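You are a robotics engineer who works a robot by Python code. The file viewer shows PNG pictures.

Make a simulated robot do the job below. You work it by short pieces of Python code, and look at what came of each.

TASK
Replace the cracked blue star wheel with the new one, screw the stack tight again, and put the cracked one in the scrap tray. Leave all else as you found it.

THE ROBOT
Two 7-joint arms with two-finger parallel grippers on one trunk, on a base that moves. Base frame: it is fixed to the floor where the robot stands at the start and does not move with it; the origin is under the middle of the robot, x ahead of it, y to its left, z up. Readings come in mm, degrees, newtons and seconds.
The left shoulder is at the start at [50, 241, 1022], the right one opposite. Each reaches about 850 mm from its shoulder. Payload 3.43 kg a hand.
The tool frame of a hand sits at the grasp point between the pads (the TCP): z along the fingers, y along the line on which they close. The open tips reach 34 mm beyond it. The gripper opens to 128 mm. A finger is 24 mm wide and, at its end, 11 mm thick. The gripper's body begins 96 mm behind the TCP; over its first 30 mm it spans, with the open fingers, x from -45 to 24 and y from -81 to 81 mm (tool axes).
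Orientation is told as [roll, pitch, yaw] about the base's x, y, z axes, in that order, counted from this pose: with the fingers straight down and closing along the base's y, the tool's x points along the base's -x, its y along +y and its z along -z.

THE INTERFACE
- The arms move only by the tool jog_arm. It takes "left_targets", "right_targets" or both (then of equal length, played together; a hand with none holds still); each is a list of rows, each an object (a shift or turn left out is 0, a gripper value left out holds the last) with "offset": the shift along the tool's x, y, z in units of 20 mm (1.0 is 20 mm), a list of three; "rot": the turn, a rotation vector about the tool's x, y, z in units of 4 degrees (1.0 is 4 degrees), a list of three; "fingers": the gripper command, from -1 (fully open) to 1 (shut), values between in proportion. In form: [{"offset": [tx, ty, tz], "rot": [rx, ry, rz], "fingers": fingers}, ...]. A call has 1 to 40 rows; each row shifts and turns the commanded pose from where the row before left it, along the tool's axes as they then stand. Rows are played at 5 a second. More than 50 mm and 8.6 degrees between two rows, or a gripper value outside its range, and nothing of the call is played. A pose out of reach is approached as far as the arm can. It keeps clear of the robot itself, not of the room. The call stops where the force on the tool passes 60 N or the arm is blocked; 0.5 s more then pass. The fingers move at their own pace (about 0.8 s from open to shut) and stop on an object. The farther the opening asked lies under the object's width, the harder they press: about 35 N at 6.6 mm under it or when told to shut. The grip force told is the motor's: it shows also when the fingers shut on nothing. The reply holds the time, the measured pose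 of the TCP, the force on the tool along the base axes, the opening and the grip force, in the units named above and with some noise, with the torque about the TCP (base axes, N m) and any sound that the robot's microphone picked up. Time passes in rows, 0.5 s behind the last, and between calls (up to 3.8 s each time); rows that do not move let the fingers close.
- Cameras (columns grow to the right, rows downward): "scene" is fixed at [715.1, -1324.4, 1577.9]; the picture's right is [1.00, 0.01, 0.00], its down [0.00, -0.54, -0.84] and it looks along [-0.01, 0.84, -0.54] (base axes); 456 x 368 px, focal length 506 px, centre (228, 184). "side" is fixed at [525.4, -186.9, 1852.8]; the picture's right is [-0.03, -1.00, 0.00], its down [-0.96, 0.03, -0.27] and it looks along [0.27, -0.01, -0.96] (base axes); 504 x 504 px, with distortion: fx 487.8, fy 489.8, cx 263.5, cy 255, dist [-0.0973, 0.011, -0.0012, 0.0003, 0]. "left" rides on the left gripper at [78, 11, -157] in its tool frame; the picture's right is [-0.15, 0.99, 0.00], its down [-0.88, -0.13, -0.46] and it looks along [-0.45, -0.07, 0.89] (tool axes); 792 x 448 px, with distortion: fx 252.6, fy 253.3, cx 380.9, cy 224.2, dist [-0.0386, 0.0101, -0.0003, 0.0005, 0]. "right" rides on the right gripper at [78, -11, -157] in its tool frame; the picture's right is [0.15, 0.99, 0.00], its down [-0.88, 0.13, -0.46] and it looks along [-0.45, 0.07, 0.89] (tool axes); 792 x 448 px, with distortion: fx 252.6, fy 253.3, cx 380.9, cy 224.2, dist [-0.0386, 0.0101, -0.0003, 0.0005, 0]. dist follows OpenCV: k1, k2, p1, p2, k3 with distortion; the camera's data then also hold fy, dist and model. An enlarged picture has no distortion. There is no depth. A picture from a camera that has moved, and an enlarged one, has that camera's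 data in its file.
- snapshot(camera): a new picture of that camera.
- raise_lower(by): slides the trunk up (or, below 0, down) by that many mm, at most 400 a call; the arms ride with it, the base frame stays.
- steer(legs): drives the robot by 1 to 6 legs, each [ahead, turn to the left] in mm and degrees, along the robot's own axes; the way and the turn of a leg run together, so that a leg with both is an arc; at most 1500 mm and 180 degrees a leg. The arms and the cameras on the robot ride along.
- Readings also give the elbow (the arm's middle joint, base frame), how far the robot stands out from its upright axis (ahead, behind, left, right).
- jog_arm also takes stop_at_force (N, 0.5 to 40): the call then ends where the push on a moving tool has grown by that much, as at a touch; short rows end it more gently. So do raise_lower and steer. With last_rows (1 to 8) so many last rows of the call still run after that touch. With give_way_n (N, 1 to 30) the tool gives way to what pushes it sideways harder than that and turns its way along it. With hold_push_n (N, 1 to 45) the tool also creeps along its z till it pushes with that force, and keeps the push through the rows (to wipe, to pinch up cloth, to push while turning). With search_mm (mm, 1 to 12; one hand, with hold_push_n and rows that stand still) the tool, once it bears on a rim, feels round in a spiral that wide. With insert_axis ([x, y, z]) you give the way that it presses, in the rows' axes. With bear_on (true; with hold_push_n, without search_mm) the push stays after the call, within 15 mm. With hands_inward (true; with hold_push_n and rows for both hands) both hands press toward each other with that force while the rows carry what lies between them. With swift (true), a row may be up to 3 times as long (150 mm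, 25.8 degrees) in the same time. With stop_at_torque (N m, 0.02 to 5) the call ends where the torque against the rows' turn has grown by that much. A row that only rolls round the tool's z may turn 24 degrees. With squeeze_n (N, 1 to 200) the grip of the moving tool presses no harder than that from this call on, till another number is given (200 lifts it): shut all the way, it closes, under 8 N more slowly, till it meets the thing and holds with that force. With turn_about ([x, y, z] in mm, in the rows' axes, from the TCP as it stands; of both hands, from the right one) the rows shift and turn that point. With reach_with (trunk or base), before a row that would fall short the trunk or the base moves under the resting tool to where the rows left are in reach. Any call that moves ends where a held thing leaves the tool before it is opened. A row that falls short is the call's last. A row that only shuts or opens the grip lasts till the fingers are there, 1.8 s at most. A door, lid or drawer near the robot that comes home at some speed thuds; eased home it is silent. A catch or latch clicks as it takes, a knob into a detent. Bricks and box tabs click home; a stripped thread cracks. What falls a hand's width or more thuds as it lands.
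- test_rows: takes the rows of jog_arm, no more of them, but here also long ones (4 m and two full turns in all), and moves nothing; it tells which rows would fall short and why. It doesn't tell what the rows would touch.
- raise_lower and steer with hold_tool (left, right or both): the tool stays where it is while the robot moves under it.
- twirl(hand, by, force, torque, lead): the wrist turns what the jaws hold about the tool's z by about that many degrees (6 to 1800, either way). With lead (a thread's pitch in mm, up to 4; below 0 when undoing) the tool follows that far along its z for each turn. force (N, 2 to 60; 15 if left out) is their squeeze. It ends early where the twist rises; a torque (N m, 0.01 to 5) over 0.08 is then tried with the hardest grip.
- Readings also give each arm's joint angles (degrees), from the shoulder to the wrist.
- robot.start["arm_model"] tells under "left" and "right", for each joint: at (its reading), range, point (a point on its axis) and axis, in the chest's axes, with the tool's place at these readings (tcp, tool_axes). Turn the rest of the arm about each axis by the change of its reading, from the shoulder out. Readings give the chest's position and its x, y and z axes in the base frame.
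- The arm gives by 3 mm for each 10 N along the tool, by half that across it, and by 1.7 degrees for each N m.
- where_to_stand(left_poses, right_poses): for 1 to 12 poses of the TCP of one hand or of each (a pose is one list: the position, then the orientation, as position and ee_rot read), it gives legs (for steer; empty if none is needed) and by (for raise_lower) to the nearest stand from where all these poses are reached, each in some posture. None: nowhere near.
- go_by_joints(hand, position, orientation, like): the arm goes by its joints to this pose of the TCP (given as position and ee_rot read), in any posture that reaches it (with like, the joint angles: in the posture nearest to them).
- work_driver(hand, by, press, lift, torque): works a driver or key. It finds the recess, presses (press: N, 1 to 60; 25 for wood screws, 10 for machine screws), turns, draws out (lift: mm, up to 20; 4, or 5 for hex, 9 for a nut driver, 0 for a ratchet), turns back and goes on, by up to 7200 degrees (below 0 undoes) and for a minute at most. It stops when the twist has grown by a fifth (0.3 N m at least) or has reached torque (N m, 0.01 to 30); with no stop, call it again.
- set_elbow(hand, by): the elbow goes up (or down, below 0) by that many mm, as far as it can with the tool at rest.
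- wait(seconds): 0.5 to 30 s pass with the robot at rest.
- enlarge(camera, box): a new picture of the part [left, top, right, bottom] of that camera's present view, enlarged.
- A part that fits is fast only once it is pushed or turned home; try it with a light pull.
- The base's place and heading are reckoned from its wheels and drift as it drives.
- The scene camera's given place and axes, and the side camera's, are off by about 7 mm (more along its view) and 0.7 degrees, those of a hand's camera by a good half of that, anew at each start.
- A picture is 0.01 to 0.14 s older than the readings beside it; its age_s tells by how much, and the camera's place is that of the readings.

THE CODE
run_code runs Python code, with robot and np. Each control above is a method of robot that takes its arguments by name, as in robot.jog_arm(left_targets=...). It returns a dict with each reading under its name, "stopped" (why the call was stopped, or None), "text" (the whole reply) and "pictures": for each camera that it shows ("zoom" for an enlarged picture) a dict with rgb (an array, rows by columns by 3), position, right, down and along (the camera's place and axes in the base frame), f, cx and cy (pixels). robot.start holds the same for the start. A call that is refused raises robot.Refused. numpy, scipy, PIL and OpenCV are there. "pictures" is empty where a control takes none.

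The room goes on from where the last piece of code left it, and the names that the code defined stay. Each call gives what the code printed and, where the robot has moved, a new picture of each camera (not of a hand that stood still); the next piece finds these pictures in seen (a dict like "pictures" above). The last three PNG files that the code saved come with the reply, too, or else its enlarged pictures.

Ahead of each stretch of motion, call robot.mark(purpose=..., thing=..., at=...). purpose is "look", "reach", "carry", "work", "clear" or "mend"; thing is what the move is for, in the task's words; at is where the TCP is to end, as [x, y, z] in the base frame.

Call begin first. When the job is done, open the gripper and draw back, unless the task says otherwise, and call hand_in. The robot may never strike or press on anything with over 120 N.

Request:
begin()

```text
The code runs in /workdir/runs/start0.
t: 0.0
left_position: [428.2, 103.6, 1092.8]
left_ee_rot: [0.0, 0.1, 0.0]
left_wrist_force: [0.0, -0.4, 0.5]
left_moment: [0.04, 0.01, 0.0]
left_grip_width: 128.0
left_grasp_force: 0.1
left_joint angles: [124.6, 21.2, -82.9, 75.9, -61.0, 115.2, -116.7]
left_elbow: [291.8, 335.5, 1190.6]
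right_position: [318.8, -193.1, 1109.8]
right_ee_rot: [0.2, 0.1, 0.0]
right_wrist_force: [-0.1, 0.0, 0.2]
right_moment: [-0.03, 0.0, -0.04]
right_grip_width: 128.1
right_grasp_force: 0.1
right_joint angles: [138.7, 42.3, -88.0, 99.8, -45.1, 115.2, -111.2]
right_elbow: [212.8, -435.5, 1204.6]
trunk travel left (down, up): [-194.0, 207.0]
robot x, y, heading: [-4.5, 0.4, -0.3]
stands out: [474.0, 280.0, 401.0, 497.0]
chest position: [0.7, -0.0, 1022.1]
chest axes: [[1.0, 0.0, 0.0], [0.0, 1.0, 0.0], [0.0, 0.0, 1.0]]
at 0 s; pictures: scene, right, left, side
```

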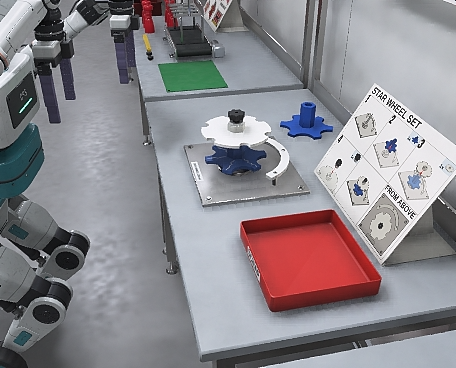

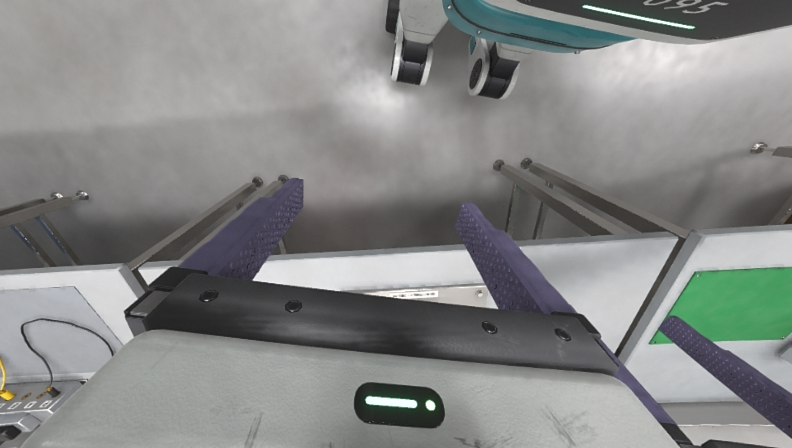

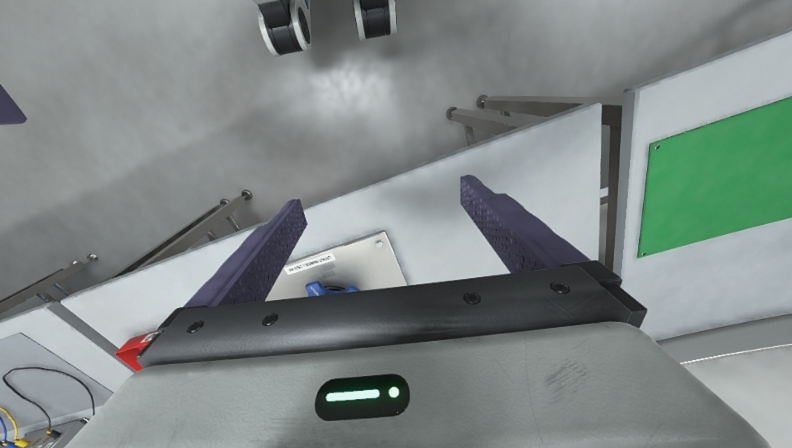

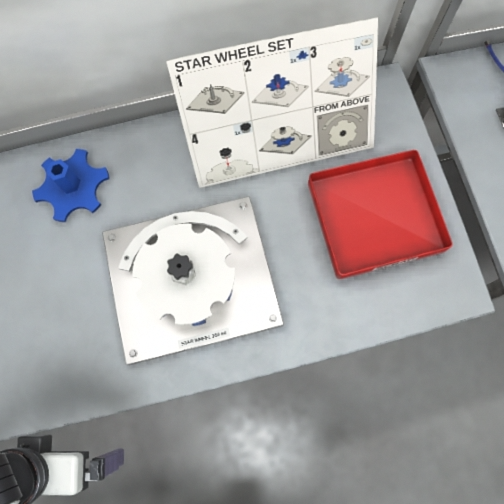

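```python
from PIL import Image
import os
def sv(r,name,key='zoom'):
    Image.fromarray(np.asarray(r['pictures'][key]['rgb']).astype(np.uint8)).save(name)
r1=robot.enlarge(camera='side',box=[160,10,390,200]); sv(r1,'a.png')
r2=robot.enlarge(camera='side',box=[95,185,295,375]); sv(r2,'b.png')
r3=robot.enlarge(camera='scene',box=[175,95,315,215]); sv(r3,'c.png')
print(r1['text']); 
for r in (r1,r2,r3):
    z=r['pictures']['zoom']; print({k:(v if k!='rgb' else v.shape) for k,v in z.items()})
print(robot.start.keys()); print(robot.start['arm_model'])
for k,z in robot.start['pictures'].items(): print(k,{k:(v if k!='rgb' else v.shape) for k,v in z.items()})
```

```text
2.13 times; it has an f, cx and cy of its own
{'position': array([ 525.4, -186.9, 1852.8]), 'right': array([-0.0316, -0.9995,  0.    ]), 'down': array([-0.9624,  0.0305, -0.2699]), 'along': array([ 0.2697, -0.0085, -0.9629]), 'f': 1037.6, 'cx': 226.6, 'cy': 577.5, 'age_s': 0.05, 'rgb': (504, 504, 3)}
{'position': array([ 525.4, -186.9, 1852.8]), 'right': array([-0.0316, -0.9995,  0.    ]), 'down': array([-0.9624,  0.0305, -0.2699]), 'along': array([ 0.2697, -0.0085, -0.9629]), 'f': 1208.5, 'cx': 425.3, 'cy': 188.3, 'age_s': 0.05, 'rgb': (504, 504, 3)}
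{'position': array([  715.1, -1324.4,  1577.9]), 'right': array([1.    , 0.0078, 0.    ]), 'down': array([ 0.0042, -0.5395, -0.842 ]), 'along': array([-0.0066,  0.8419, -0.5395]), 'f': 1550.3, 'cx': 175.9, 'cy': 272.9, 'age_s': 0.045, 'rgb': (368, 456, 3)}
dict_keys(['stopped', 'text', 't', 'left_position', 'left_ee_rot', 'left_wrist_force', 'left_moment', 'left_grip_width', 'left_grasp_force', 'left_joint angles', 'left_elbow', 'right_position', 'right_ee_rot', 'right_wrist_force', 'right_moment', 'right_grip_width', 'right_grasp_force', 'right_joint angles', 'right_elbow', 'trunk travel left (down, up)', 'robot x, y, heading', 'stands out', 'chest position', 'chest axes', 'pictures', 'arm_model'])
{'left': {'at': [124.61, 21.21, -82.93, 75.86, -61.01, 115.16, -116.67], 'range': [[-66.0, 170.0], [-23.0, 147.0], [-147.0, 147.0], [2.0, 144.0], [-164.0, 164.0], [-115.0, 115.0], [-172.0, 172.0]], 'point': [[50.0, 176.7, 0.0], [50.0, 241.1, 0.0], [121.4, 274.8, 49.3], [292.4, 334.8, 170.3], [345.1, 268.7, 219.9], [428.0, 103.7, 306.6], [428.0, 103.7, 251.6]], 'axis': [[0.0, -1.0, 0.0], [-0.568, 0.0, 0.823], [-0.7673, -0.3617, -0.5296], [0.6004, -0.1148, -0.7914], [-0.4061, 0.8088, -0.4253], [0.8936, 0.4488, 0.0004], [-0.0004, 0.0, 1.0]], 'slides': [False, False, False, False, False, False, False], 'tcp': [428.1, 103.7, 70.6], 'tool_axes': [[-1.0, 0.0001, -0.0004], [0.0001, 1.0, 0.0], [0.0004, 0.0, -1.0]]}, 'right': {'at': [138.68, 42.25, -87.95, 99.77, -45.09, 115.16, -111.18], 'range': [[-66.0, 170.0], [-23.0, 147.0], [-147.0, 147.0], [2.0, 144.0], [-164.0, 164.0], [-115.0, 115.0], [-172.0, 172.0]], 'point': [[50.0, -176.8, 0.0], [50.0, -241.2, 0.0], [95.4, -303.7, 51.7], [209.8, -434.8, 182.9], [252.4, -364.6, 236.6], [319.2, -192.6, 323.5], [319.2, -192.5, 268.5]], 'axis':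 [[0.0, -1.0, 0.0], [0.751, 0.0, -0.6603], [0.4887, -0.6724, 0.5559], [-0.7664, -0.0265, 0.6418], [0.3278, 0.8431, 0.4263], [-0.9323, 0.3617, 0.0016], [-0.0011, 0.0018, -1.0]], 'slides': [False, False, False, False, False, False, False], 'tcp': [319.0, -192.2, 87.5], 'tool_axes': [[-1.0, 0.0005, 0.0011], [0.0005, 1.0, 0.0018], [-0.0011, 0.0018, -1.0]]}}
scene {'position': array([  715.1, -1324.4,  1577.9]), 'right': array([1.    , 0.0078, 0.    ]), 'down': array([ 0.0042, -0.5395, -0.842 ]), 'along': array([-0.0066,  0.8419, -0.5395]), 'f': 505.5, 'cx': 228.0, 'cy': 184.0, 'age_s': 0.045, 'rgb': (368, 456, 3)}
right {'position': array([ 241.5, -203.1, 1267.4]), 'right': array([-0.1453,  0.9894,  0.0027]), 'down': array([0.8809, 0.1282, 0.4555]), 'along': array([ 0.4504,  0.0686, -0.8902]), 'f': 252.6, 'cx': 380.9, 'cy': 224.2, 'fy': 253.3, 'dist': array([-0.0386,  0.0101, -0.0003,  0.0005,  0.    ]), 'model': 'radial', 'age_s': 0.047, 'rgb': (448, 792, 3)}
left {'position': array([ 350. ,  114.9, 1250.7]), 'right': array([0.1456, 0.9893, 0.0016]), 'down': array([ 0.8805, -0.1303,  0.4558]), 'along': array([ 0.4512, -0.0649, -0.89  ]), 'f': 252.6, 'cx': 380.9, 'cy': 224.2, 'fy': 253.3, 'dist': array([-0.0386,  0.0101, -0.0003,  0.0005,  0.    ]), 'model': 'radial', 'age_s': 0.031, 'rgb': (448, 792, 3)}
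side {'position': array([ 525.4, -186.9, 1852.8]), 'right': array([-0.0316, -0.9995,  0.    ]), 'down': array([-0.9624,  0.0305, -0.2699]), 'along': array([ 0.2697, -0.0085, -0.9629]), 'f': 487.8, 'cx': 263.5, 'cy': 255.0, 'fy': 489.8, 'dist': array([-0.0973,  0.011 , -0.0012,  0.0003,  0.    ]), 'model': 'radial', 'age_s': 0.05, 'rgb': (504, 504, 3)}
at 0 s; pictures: a.png, b.png, c.png
```

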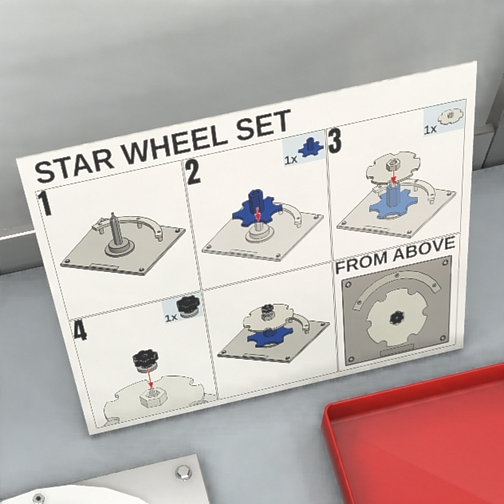

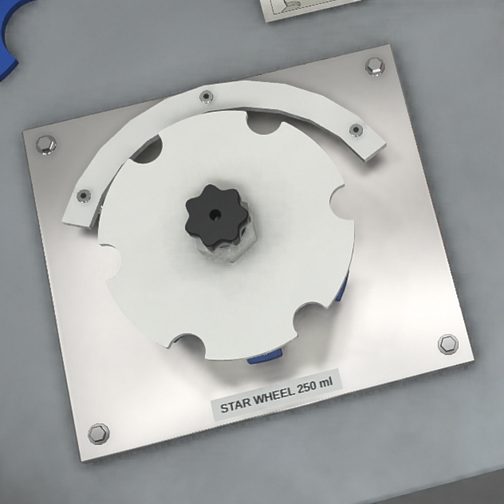

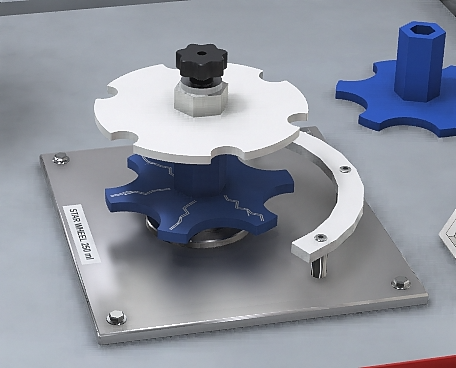

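```python
def up(r,name,s=2):
    im=Image.fromarray(np.asarray(r['pictures']['zoom']['rgb']).astype(np.uint8))
    im.resize((im.width*s,im.height*s),Image.LANCZOS).save(name)
ra=robot.enlarge(camera='side',box=[175,60,275,160]); up(ra,'a.png')
rb=robot.enlarge(camera='side',box=[285,30,385,130]); up(rb,'b.png')
rc=robot.enlarge(camera='side',box=[300,85,384,169]); up(rc,'c.png')
```

```text
at 0 s; pictures: a.png, b.png, c.png
```

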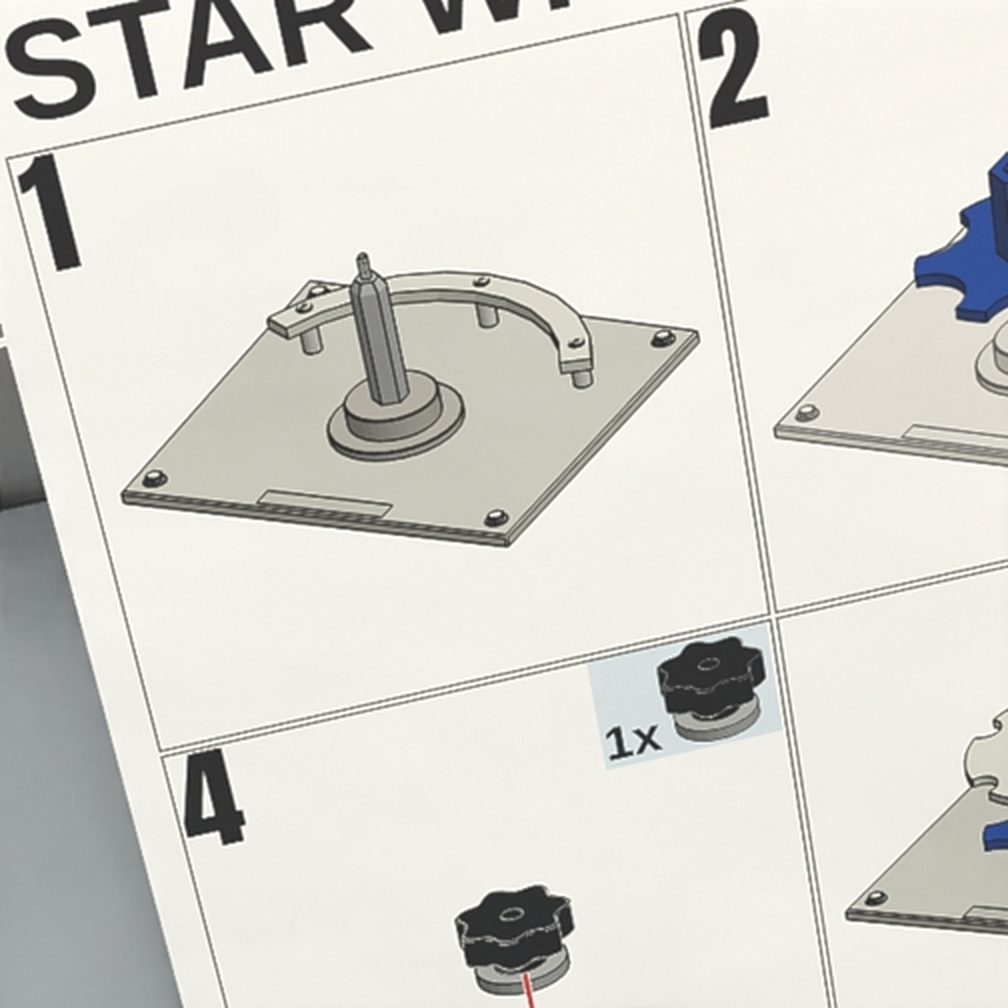

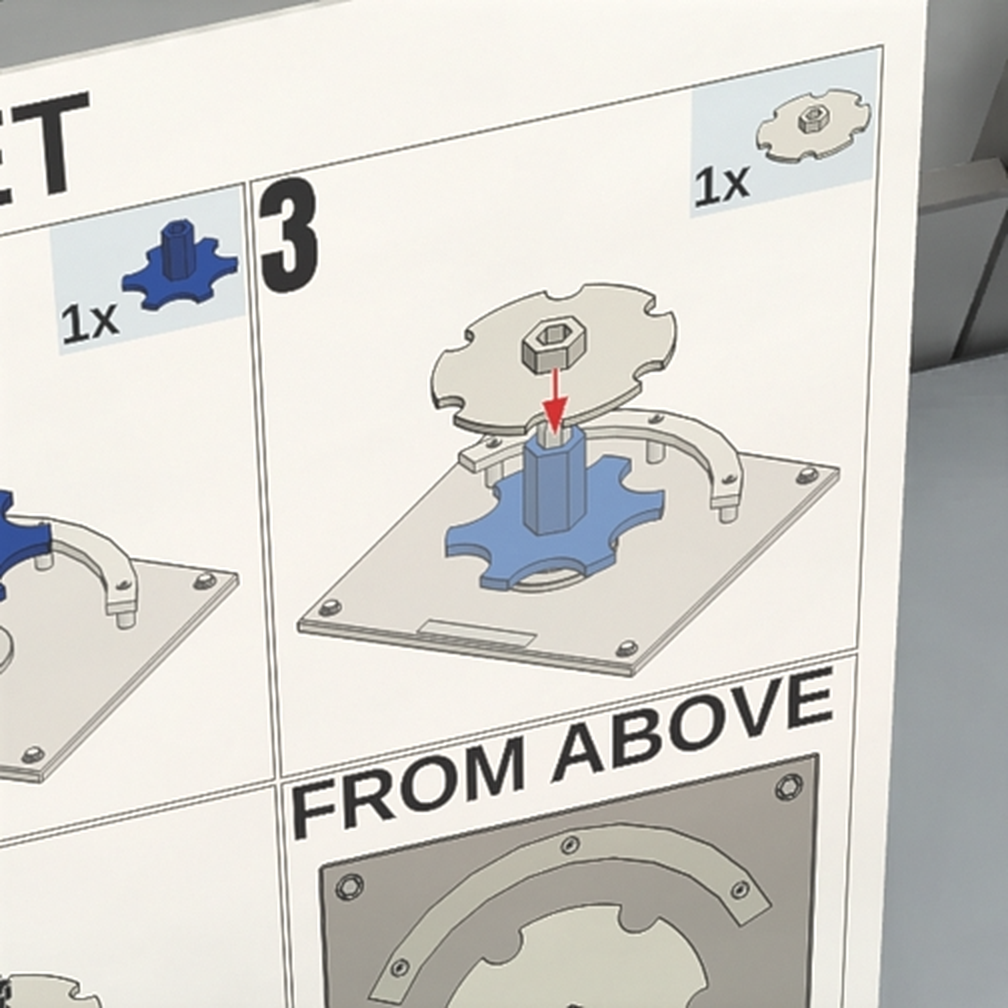

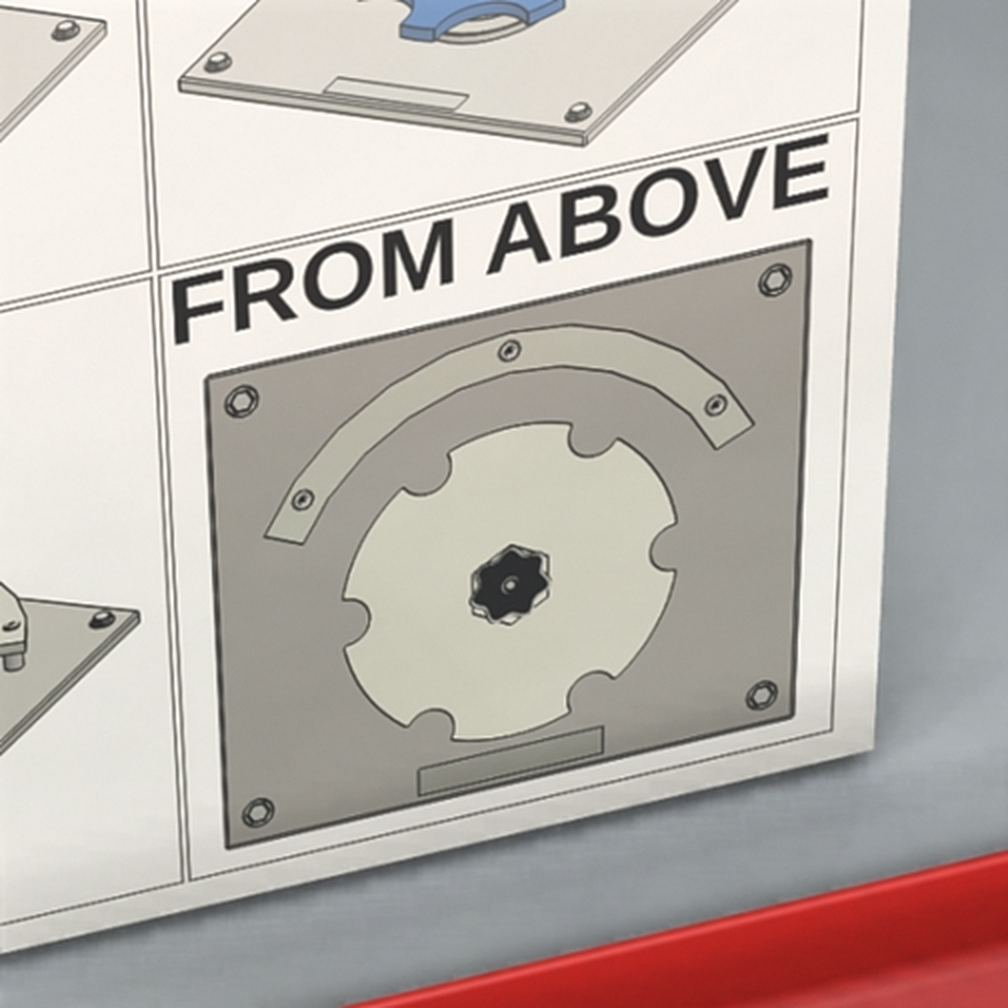

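```python
sA=robot.enlarge(camera='side',box=[125,215,245,335]); up(sA,'a.png')
sB=robot.enlarge(camera='side',box=[28,140,118,230]); up(sB,'b.png')
cB=robot.enlarge(camera='scene',box=[268,90,344,151]); up(cB,'c.png')
for r in (sA,sB,cB):
    z=r['pictures']['zoom']; print({k:(v if k!='rgb' else v.shape) for k,v in z.items() if k in('f','cx','cy')})
```

```text
{'f': 2022.6, 'cx': 580.8, 'cy': 167.8}
{'f': 2573.6, 'cx': 1278.7, 'cy': 628.5}
{'f': 3033.2, 'cx': -240.0, 'cy': 565.0}
at 0 s; pictures: a.png, b.png, c.png
```

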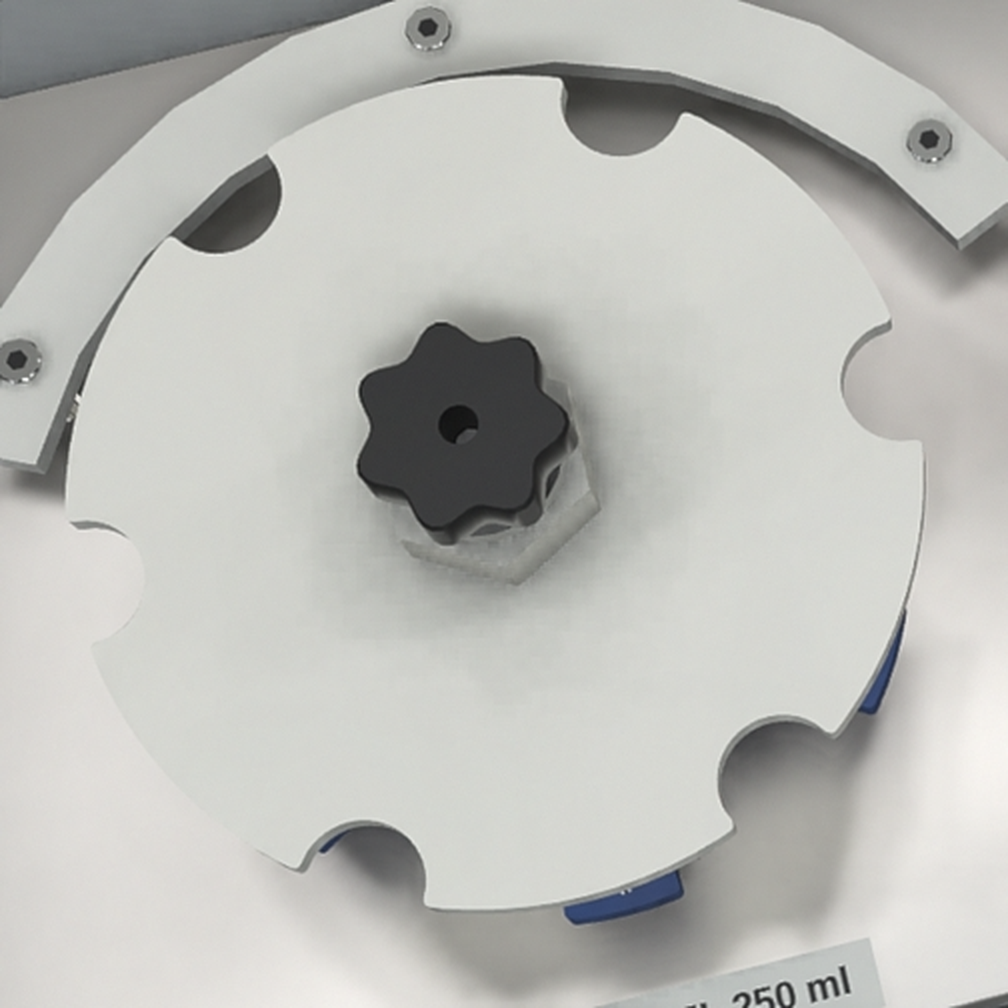

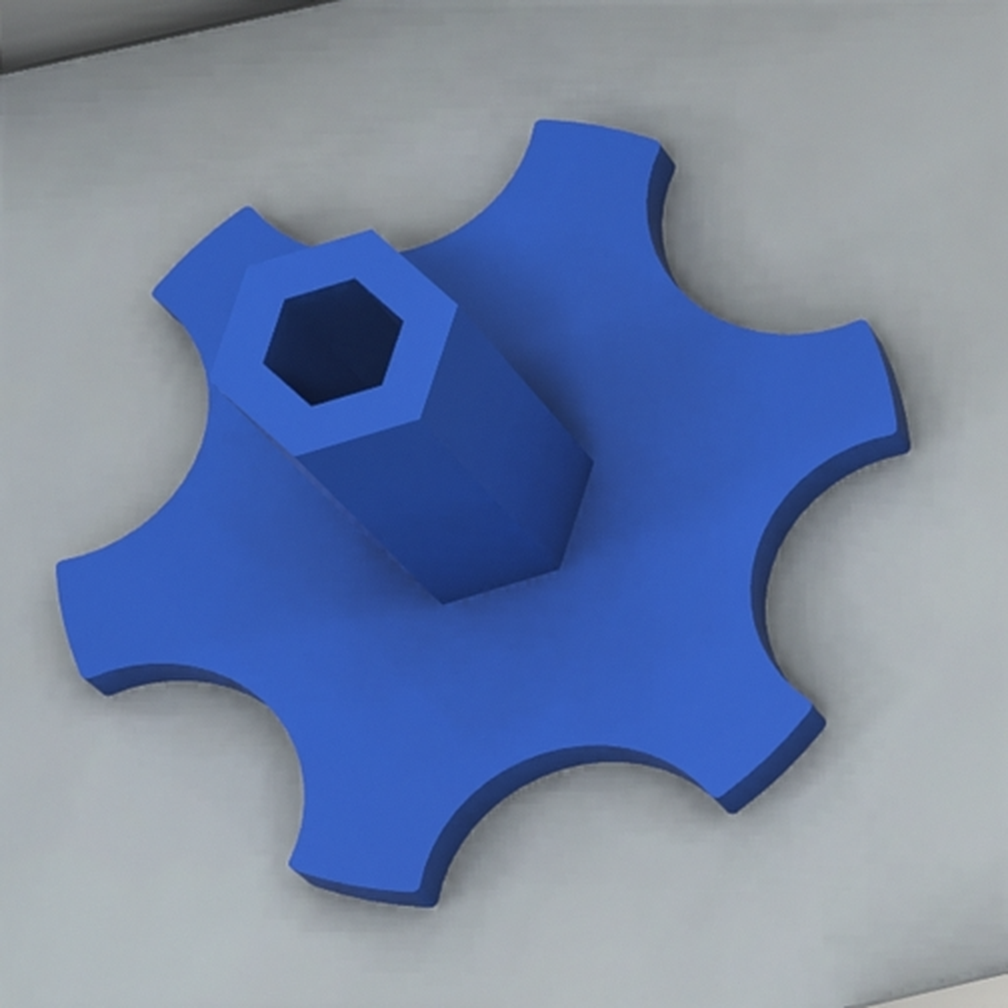

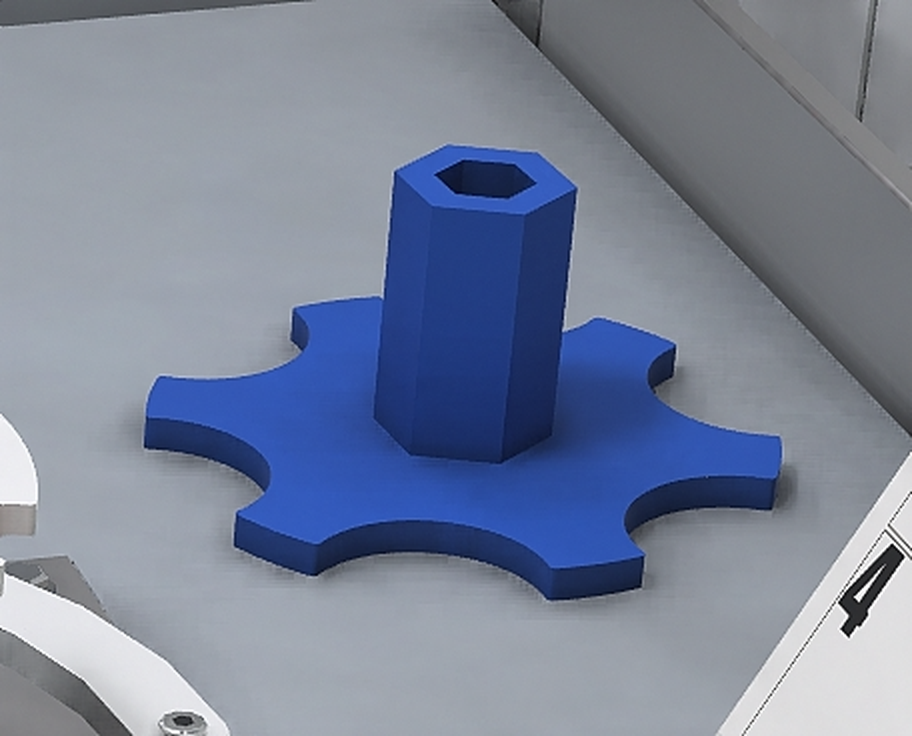

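```python
cA=robot.enlarge(camera='scene',box=[198,100,274,161]); up(cA,'a.png')
cC=robot.enlarge(camera='scene',box=[198,130,274,191]); up(cC,'b.png')
cD=robot.enlarge(camera='scene',box=[175,100,315,213]); up(cD,'c.png')
for r in (cA,cC,cD):
    z=r['pictures']['zoom']; print({k:(v if k!='rgb' else v.shape) for k,v in z.items() if k in('f','cx','cy')})
```

```text
{'f': 3033.2, 'cx': 180.0, 'cy': 505.0}
{'f': 3033.2, 'cx': 180.0, 'cy': 325.0}
{'f': 1646.3, 'cx': 172.6, 'cy': 273.6}
at 0 s; pictures: a.png, b.png, c.png
```

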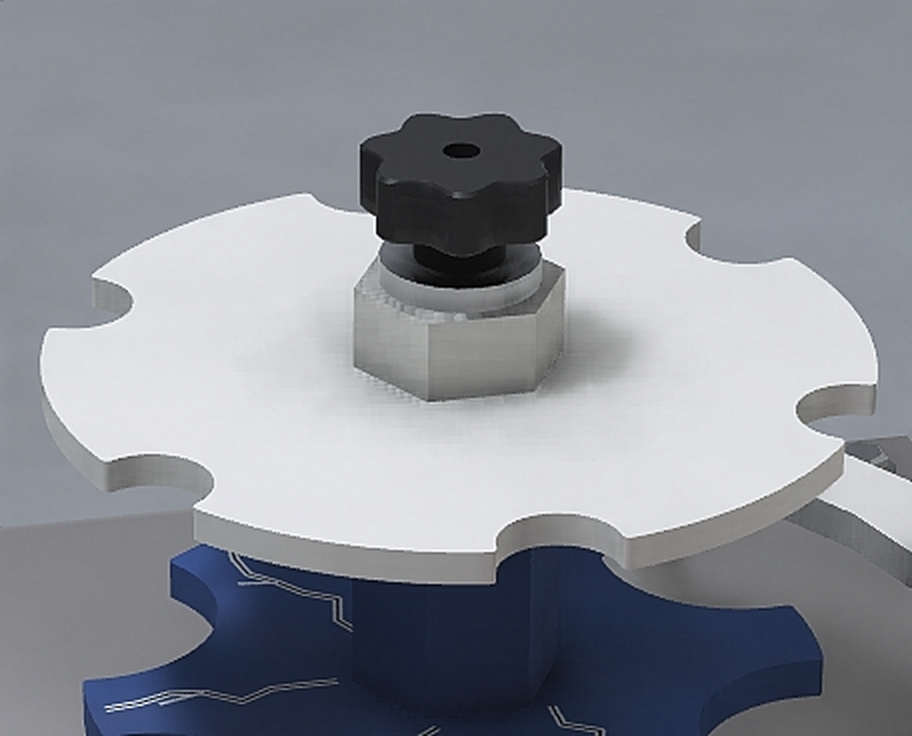

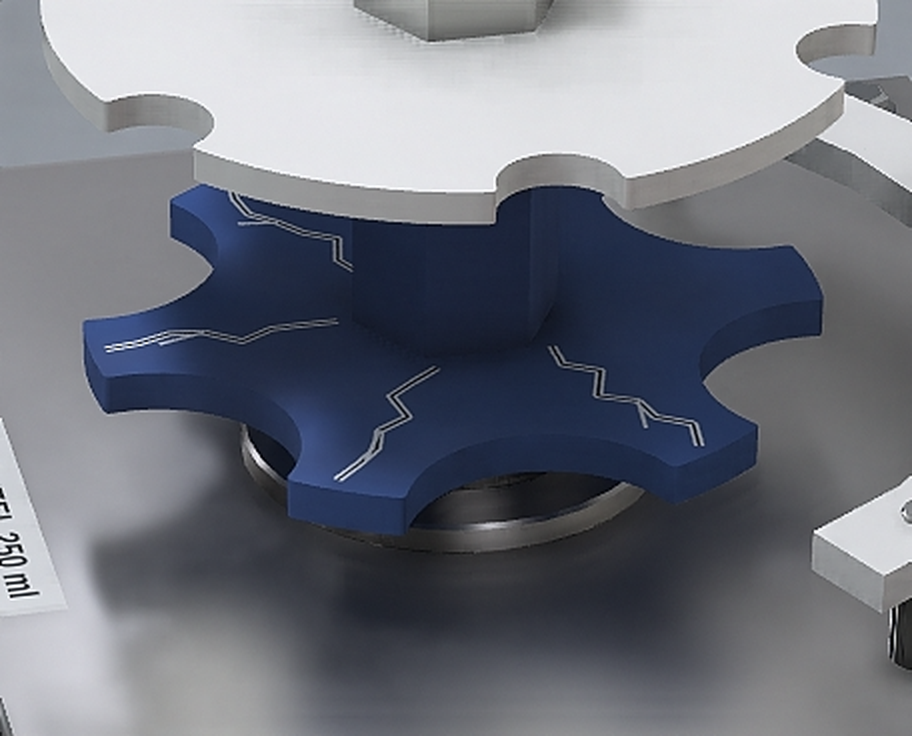

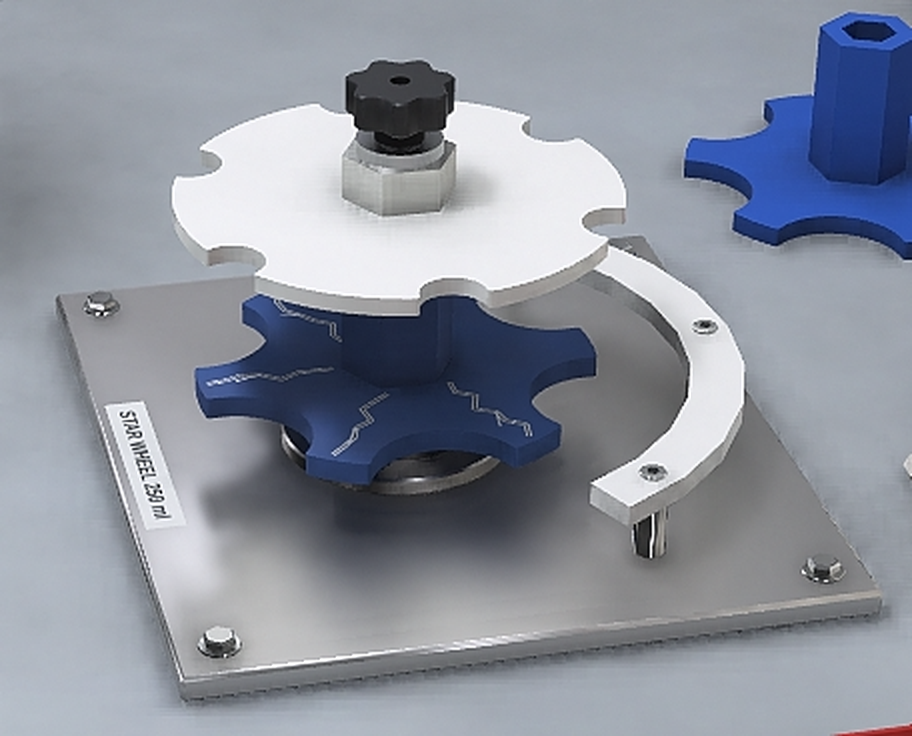

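```python
import cv2
from scipy.spatial.transform import Rotation as Rot
from scipy.optimize import least_squares
np.set_printoptions(precision=2,suppress=True,linewidth=150)
def Z(r): return r['pictures']['zoom'] if 'pictures' in r else r
def ray(c,u,v,s=1):
    c=Z(c); u/=s; v/=s
    if 'dist' in c:
        K=np.array([[c['f'],0,c['cx']],[0,c['fy'],c['cy']],[0,0,1]])
        x,y=cv2.undistortPoints(np.array([[[u,v]]],float),K,np.array(c['dist']))[0,0]
    else: x=(u-c['cx'])/c['f']; y=(v-c['cy'])/c['f']
    d=np.array(c['right'])*x+np.array(c['down'])*y+np.array(c['along'])
    return np.array(c['position'],float),d/np.linalg.norm(d)
def tri(*rays):
    A=np.zeros((3,3));b=np.zeros(3)
    for o,d in rays:
        M=np.eye(3)-np.outer(d,d);A+=M;b+=M@o
    p=np.linalg.solve(A,b)
    return p,[round(float(np.linalg.norm(np.cross(p-o,d))),1) for o,d in rays]
def onz(r,z):
    o,d=r; return o+d*(z-o[2])/d[2]
pairs={
'knob':((sA,458,424,2),(cA,461,150,2)),
'nh1':((sB,372,230,2),(cB,577,188,2)),
'nh2':((sB,458,305,2),(cB,526,214,2)),
'nh3':((sB,420,419,2),(cB,432,206,2)),
'nh4':((sB,298,456,2),(cB,395,171,2)),
'nh5':((sB,212,381,2),(cB,448,145,2)),
'nh6':((sB,249,266,2),(cB,538,153,2)),
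'nb2':((sB,594,461,2),(cB,502,463,2)),
'nb3':((sB,559,569,2),(cB,411,454,2)),
'nb4':((sB,443,604,2),(cB,374,416,2)),
'nt_a':((sB,864,320,2),(cB,644,555,2)),
'nt_b':((sB,897,434,2),(cB,553,568,2)),
'nt_bb':((sB,910,450,2),(cB,551,600,2)),
'nt_c':((sB,813,707,2),(cB,317,543,2)),
'nt_cb':((sB,826,722,2),(cB,315,575,2)),
'nt_d':((sB,719,797,2),(cB,237,512,2)),
'w1':((sA,890,318,2),(cA,627,540,2)),
'w2':((sA,921,441,2),(cA,496,553,2)),
'w3':((sA,832,734,2),(cA,195,509,2)),
'w4':((sA,731,825,2),(cA,106,463,2)),
'w5':((sA,426,905,2),(cA,48,329,2)),
'w6':((sA,299,866,2),(cA,92,276,2)),
'w7':((sA,685,112,2),(cA,844,441,2)),
'w8':((sA,560,77,2),(cA,876,383,2)),
'w9':((sA,267,154,2),(cA,792,258,2)),
'w10':((sA,170,236,2),(cA,700,218,2)),
'whb1':((sA,600,510,2),(cA,428,402,2)),
'whb2':((sA,518,585,2),(cA,355,366,2)),
'rail1':((r2,356,129,1),(cD,653,470,2)),
'rail2':((r2,206,96,1),(cD,705,325,2)),
'b_nr':((r2,449,343,1),(cD,219,635,2)),
'b_nl':((r2,98,433,1),(cD,99,298,2)),
'b_fr':((r2,375,65,1),(cD,823,562,2)),
'p_nr':((r2,473,360,1),(cD,182,681,2)),
'p_nl':((r2,81,461,1),(cD,55,296,2)),
'p_fr':((r2,389,44,1),(cD,882,594,2)),
'p_fl':((r2,23,131,1),(cD,645,236,2)),
}
P={}
for k,(a,b) in pairs.items():
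    p,e=tri(ray(*a),ray(*b)); P[k]=p; print(k,p,e)
```

```text
knob [739.   -41.66 994.78] [11.2, 11.2]
nh1 [1009.61  240.87  895.09] [14.5, 14.5]
nh2 [992.69 222.17 895.2 ] [14.1, 14.1]
nh3 [967.77 228.   894.78] [14.3, 14.3]
nh4 [960.36 251.83 894.74] [14.4, 14.4]
nh5 [977.4  270.59 894.66] [14.4, 14.4]
nh6 [1002.18  265.11  895.04] [14.7, 14.7]
nb2 [993.13 222.85 818.5 ] [14.3, 14.3]
nb3 [968.23 228.78 818.09] [14.3, 14.3]
nb4 [960.62 253.05 818.2 ] [14.5, 14.5]
nt_a [1024.63  166.11  818.93] [14.3, 14.3]
nt_b [998.07 157.64 818.68] [13.6, 13.6]
nt_bb [998.63 157.87 808.78] [13.8, 13.8]
nt_c [935.32 172.34 818.05] [13.6, 13.6]
nt_cb [935.7  172.81 807.97] [13.8, 13.8]
nt_d [915.24 191.14 817.91] [13.8, 13.8]
w1 [ 775.42 -132.93  942.41] [10.9, 10.9]
w2 [ 746.01 -139.71  942.28] [10.5, 10.5]
w3 [ 678.65 -118.46  941.03] [10.2, 10.2]
w4 [658.2  -95.51 940.54] [10.7, 10.7]
w5 [641.9  -26.97 940.47] [11.1, 11.1]
w6 [651.28   1.71 940.71] [11.4, 11.4]
w7 [826.72 -85.22 943.32] [11.4, 11.4]
w8 [836.1  -55.68 943.44] [11.7, 11.7]
w9 [819.93  13.46 942.04] [11.3, 11.3]
w10 [799.36  35.34 942.47] [12.2, 12.2]
whb1 [731.57 -65.61 941.93] [11.0, 11.0]
whb2 [714.56 -46.9  941.63] [11.0, 11.0]
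rail1 [ 846.03 -138.84  861.78] [11.4, 11.4]
rail2 [879.6   -9.29 860.93] [12.3, 12.3]
b_nr [ 665.2  -213.33  825.62] [10.4, 10.4]
b_nl [597.38  82.68 821.62] [12.7, 12.7]
b_fr [ 918.15 -155.11  827.  ] [11.4, 11.4]
p_nr [ 651.1  -233.6   816.77] [10.6, 10.6]
p_nl [574.92  97.8  814.36] [13.1, 13.1]
p_fr [ 941.65 -168.01  819.43] [11.0, 11.0]
p_fl [866.76 161.91 818.05] [12.8, 12.8]
at 0 s; pictures: none, as the robot has not moved
```

```python
sF=robot.enlarge(camera='side',box=[60,420,144,504]); up(sF,'a.png')
cF=robot.enlarge(camera='scene',box=[20,10,170,131]); up(cF,'b.png')
lA=robot.enlarge(camera='left',box=[270,215,420,300]); up(lA,'c.png',1)
for r in (sF,cF,lA):
    z=r['pictures']['zoom']; print({k:(v if k!='rgb' else v.shape) for k,v in z.items()})
```

```text
{'position': array([ 525.4, -186.9, 1852.8]), 'right': array([-0.03, -1.  ,  0.  ]), 'down': array([-0.96,  0.03, -0.27]), 'along': array([ 0.27, -0.01, -0.96]), 'f': 2655.3, 'cx': 1163.6, 'cy': -911.6, 'age_s': 0.05, 'rgb': (504, 504, 3)}
{'position': array([  715.1, -1324.4,  1577.9]), 'right': array([1.  , 0.01, 0.  ]), 'down': array([ 0.  , -0.54, -0.84]), 'along': array([-0.01,  0.84, -0.54]), 'f': 1536.8, 'cx': 632.3, 'cy': 529.0, 'age_s': 0.045, 'rgb': (368, 456, 3)}
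{'position': array([ 350. ,  114.9, 1250.7]), 'right': array([0.15, 0.99, 0.  ]), 'down': array([ 0.88, -0.13,  0.46]), 'along': array([ 0.45, -0.06, -0.89]), 'f': 1317.5, 'cx': 586.2, 'cy': 48.2, 'age_s': 0.031, 'rgb': (447, 792, 3)}
at 0 s; pictures: a.png, b.png, c.png
```

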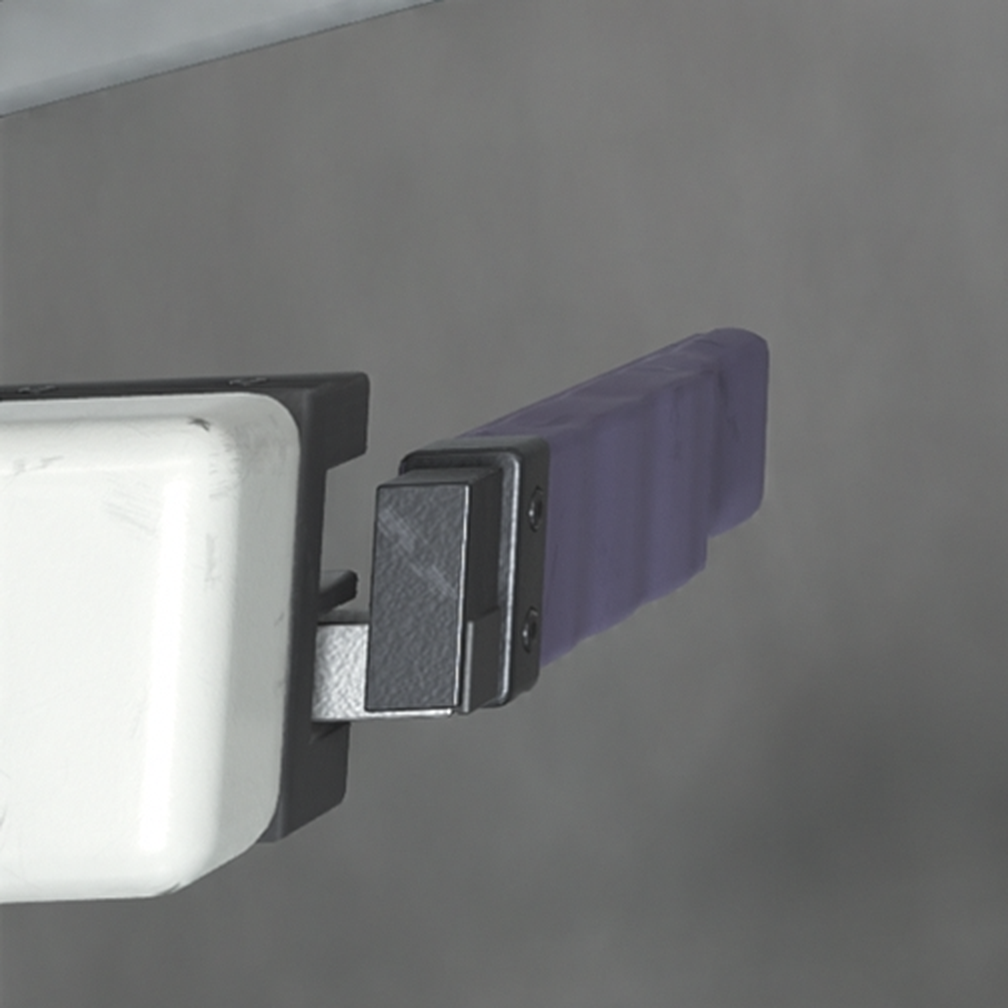

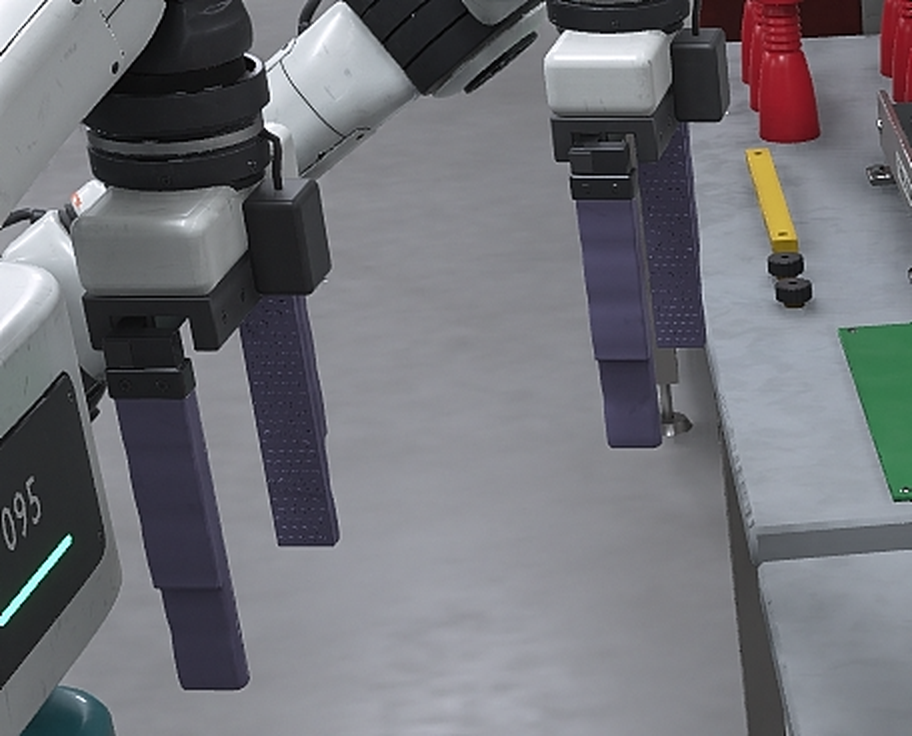

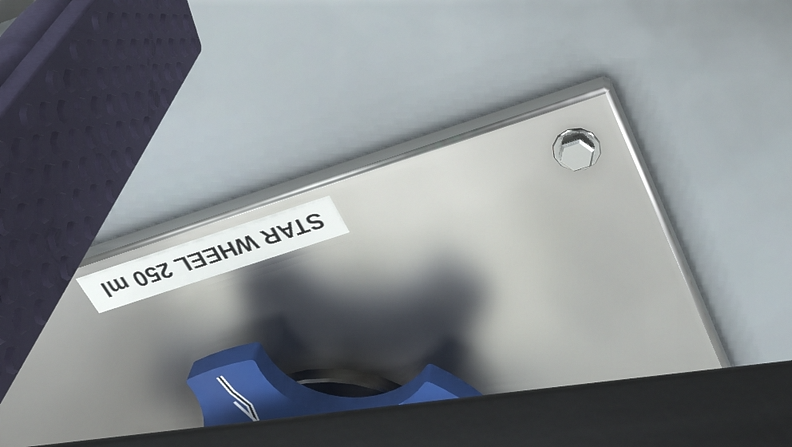

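```python
lF=robot.enlarge(camera='left',box=[260,140,520,287]); up(lF,'a.png',2)
rF=robot.enlarge(camera='right',box=[250,160,520,313]); up(rF,'b.png',2)
up(r2,'c.png',2)
def proj(c,p,s=1):
    c=Z(c); d=np.array(p)-c['position']
    x=d@c['right']/(d@c['along']); y=d@c['down']/(d@c['along'])
    return np.array([x*c['f']+c['cx'],y*c['f']+c['cy']])*s
R0=np.array([[-1,0,0],[0,1,0],[0,0,-1.]])
def Rt(rpy): return Rot.from_euler('xyz',rpy,degrees=True).as_matrix()@R0
S=robot.start
for h,c in(('left',lF),('right',rF)):
    p=np.array(S[h+'_position']);R=Rt(S[h+'_ee_rot'])
    for y in(-75,-64,64,75):
        for x in(-12,12):
            q=p+R@np.array([x,y,34]); print(h,x,y,proj(c,q,2),proj(cF,q,2),proj(sF,q,2))
print(lF.keys())
```

```text
left -12 -75 [228.41 533.94] [692.68 422.07] [800.23 351.57]
left 12 -75 [175.93 379.62] [640.83 421.84] [792.16 538.09]
left -12 -64 [303.11 523.95] [696.57 413.44] [721.1  354.25]
left 12 -64 [254.4  368.57] [645.05 413.21] [712.32 540.83]
left -12 64 [1210.08  402.7 ] [738.37 320.6 ] [-201.19  385.53]
left 12 64 [1209.3   234.08] [690.45 320.39] [-218.19  572.66]
left -12 75 [1291.42  391.82] [741.69 313.22] [-280.58  388.22]
left 12 75 [1295.13  221.99] [694.06 313.02] [-298.28  575.4 ]
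right -12 -75 [219.43 253.29] [270.56 665.41] [2991.88 1185.35]
right 12 -75 [215.01  89.03] [207.25 665.1 ] [3003.99 1391.4 ]
right -12 -64 [297.98 263.76] [278.62 652.86] [2908.18 1188.39]
right 12 -64 [297.92 100.69] [215.81 652.55] [2919.5  1394.51]
right -12 64 [1173.52  380.51] [363.86 520.14] [1931.85 1223.88]
right 12 64 [1219.83  230.3 ] [306.32 519.87] [1933.96 1430.78]
right -12 75 [1245.59  390.13] [370.52 509.77] [1847.75 1226.93]
right 12 75 [1295.54  240.94] [313.39 509.5 ] [1849.07 1433.9 ]
dict_keys(['stopped', 'text', '3.01 times; it has an f, cx and cy of its own', 'pictures'])
at 0 s; pictures: a.png, b.png, c.png
```

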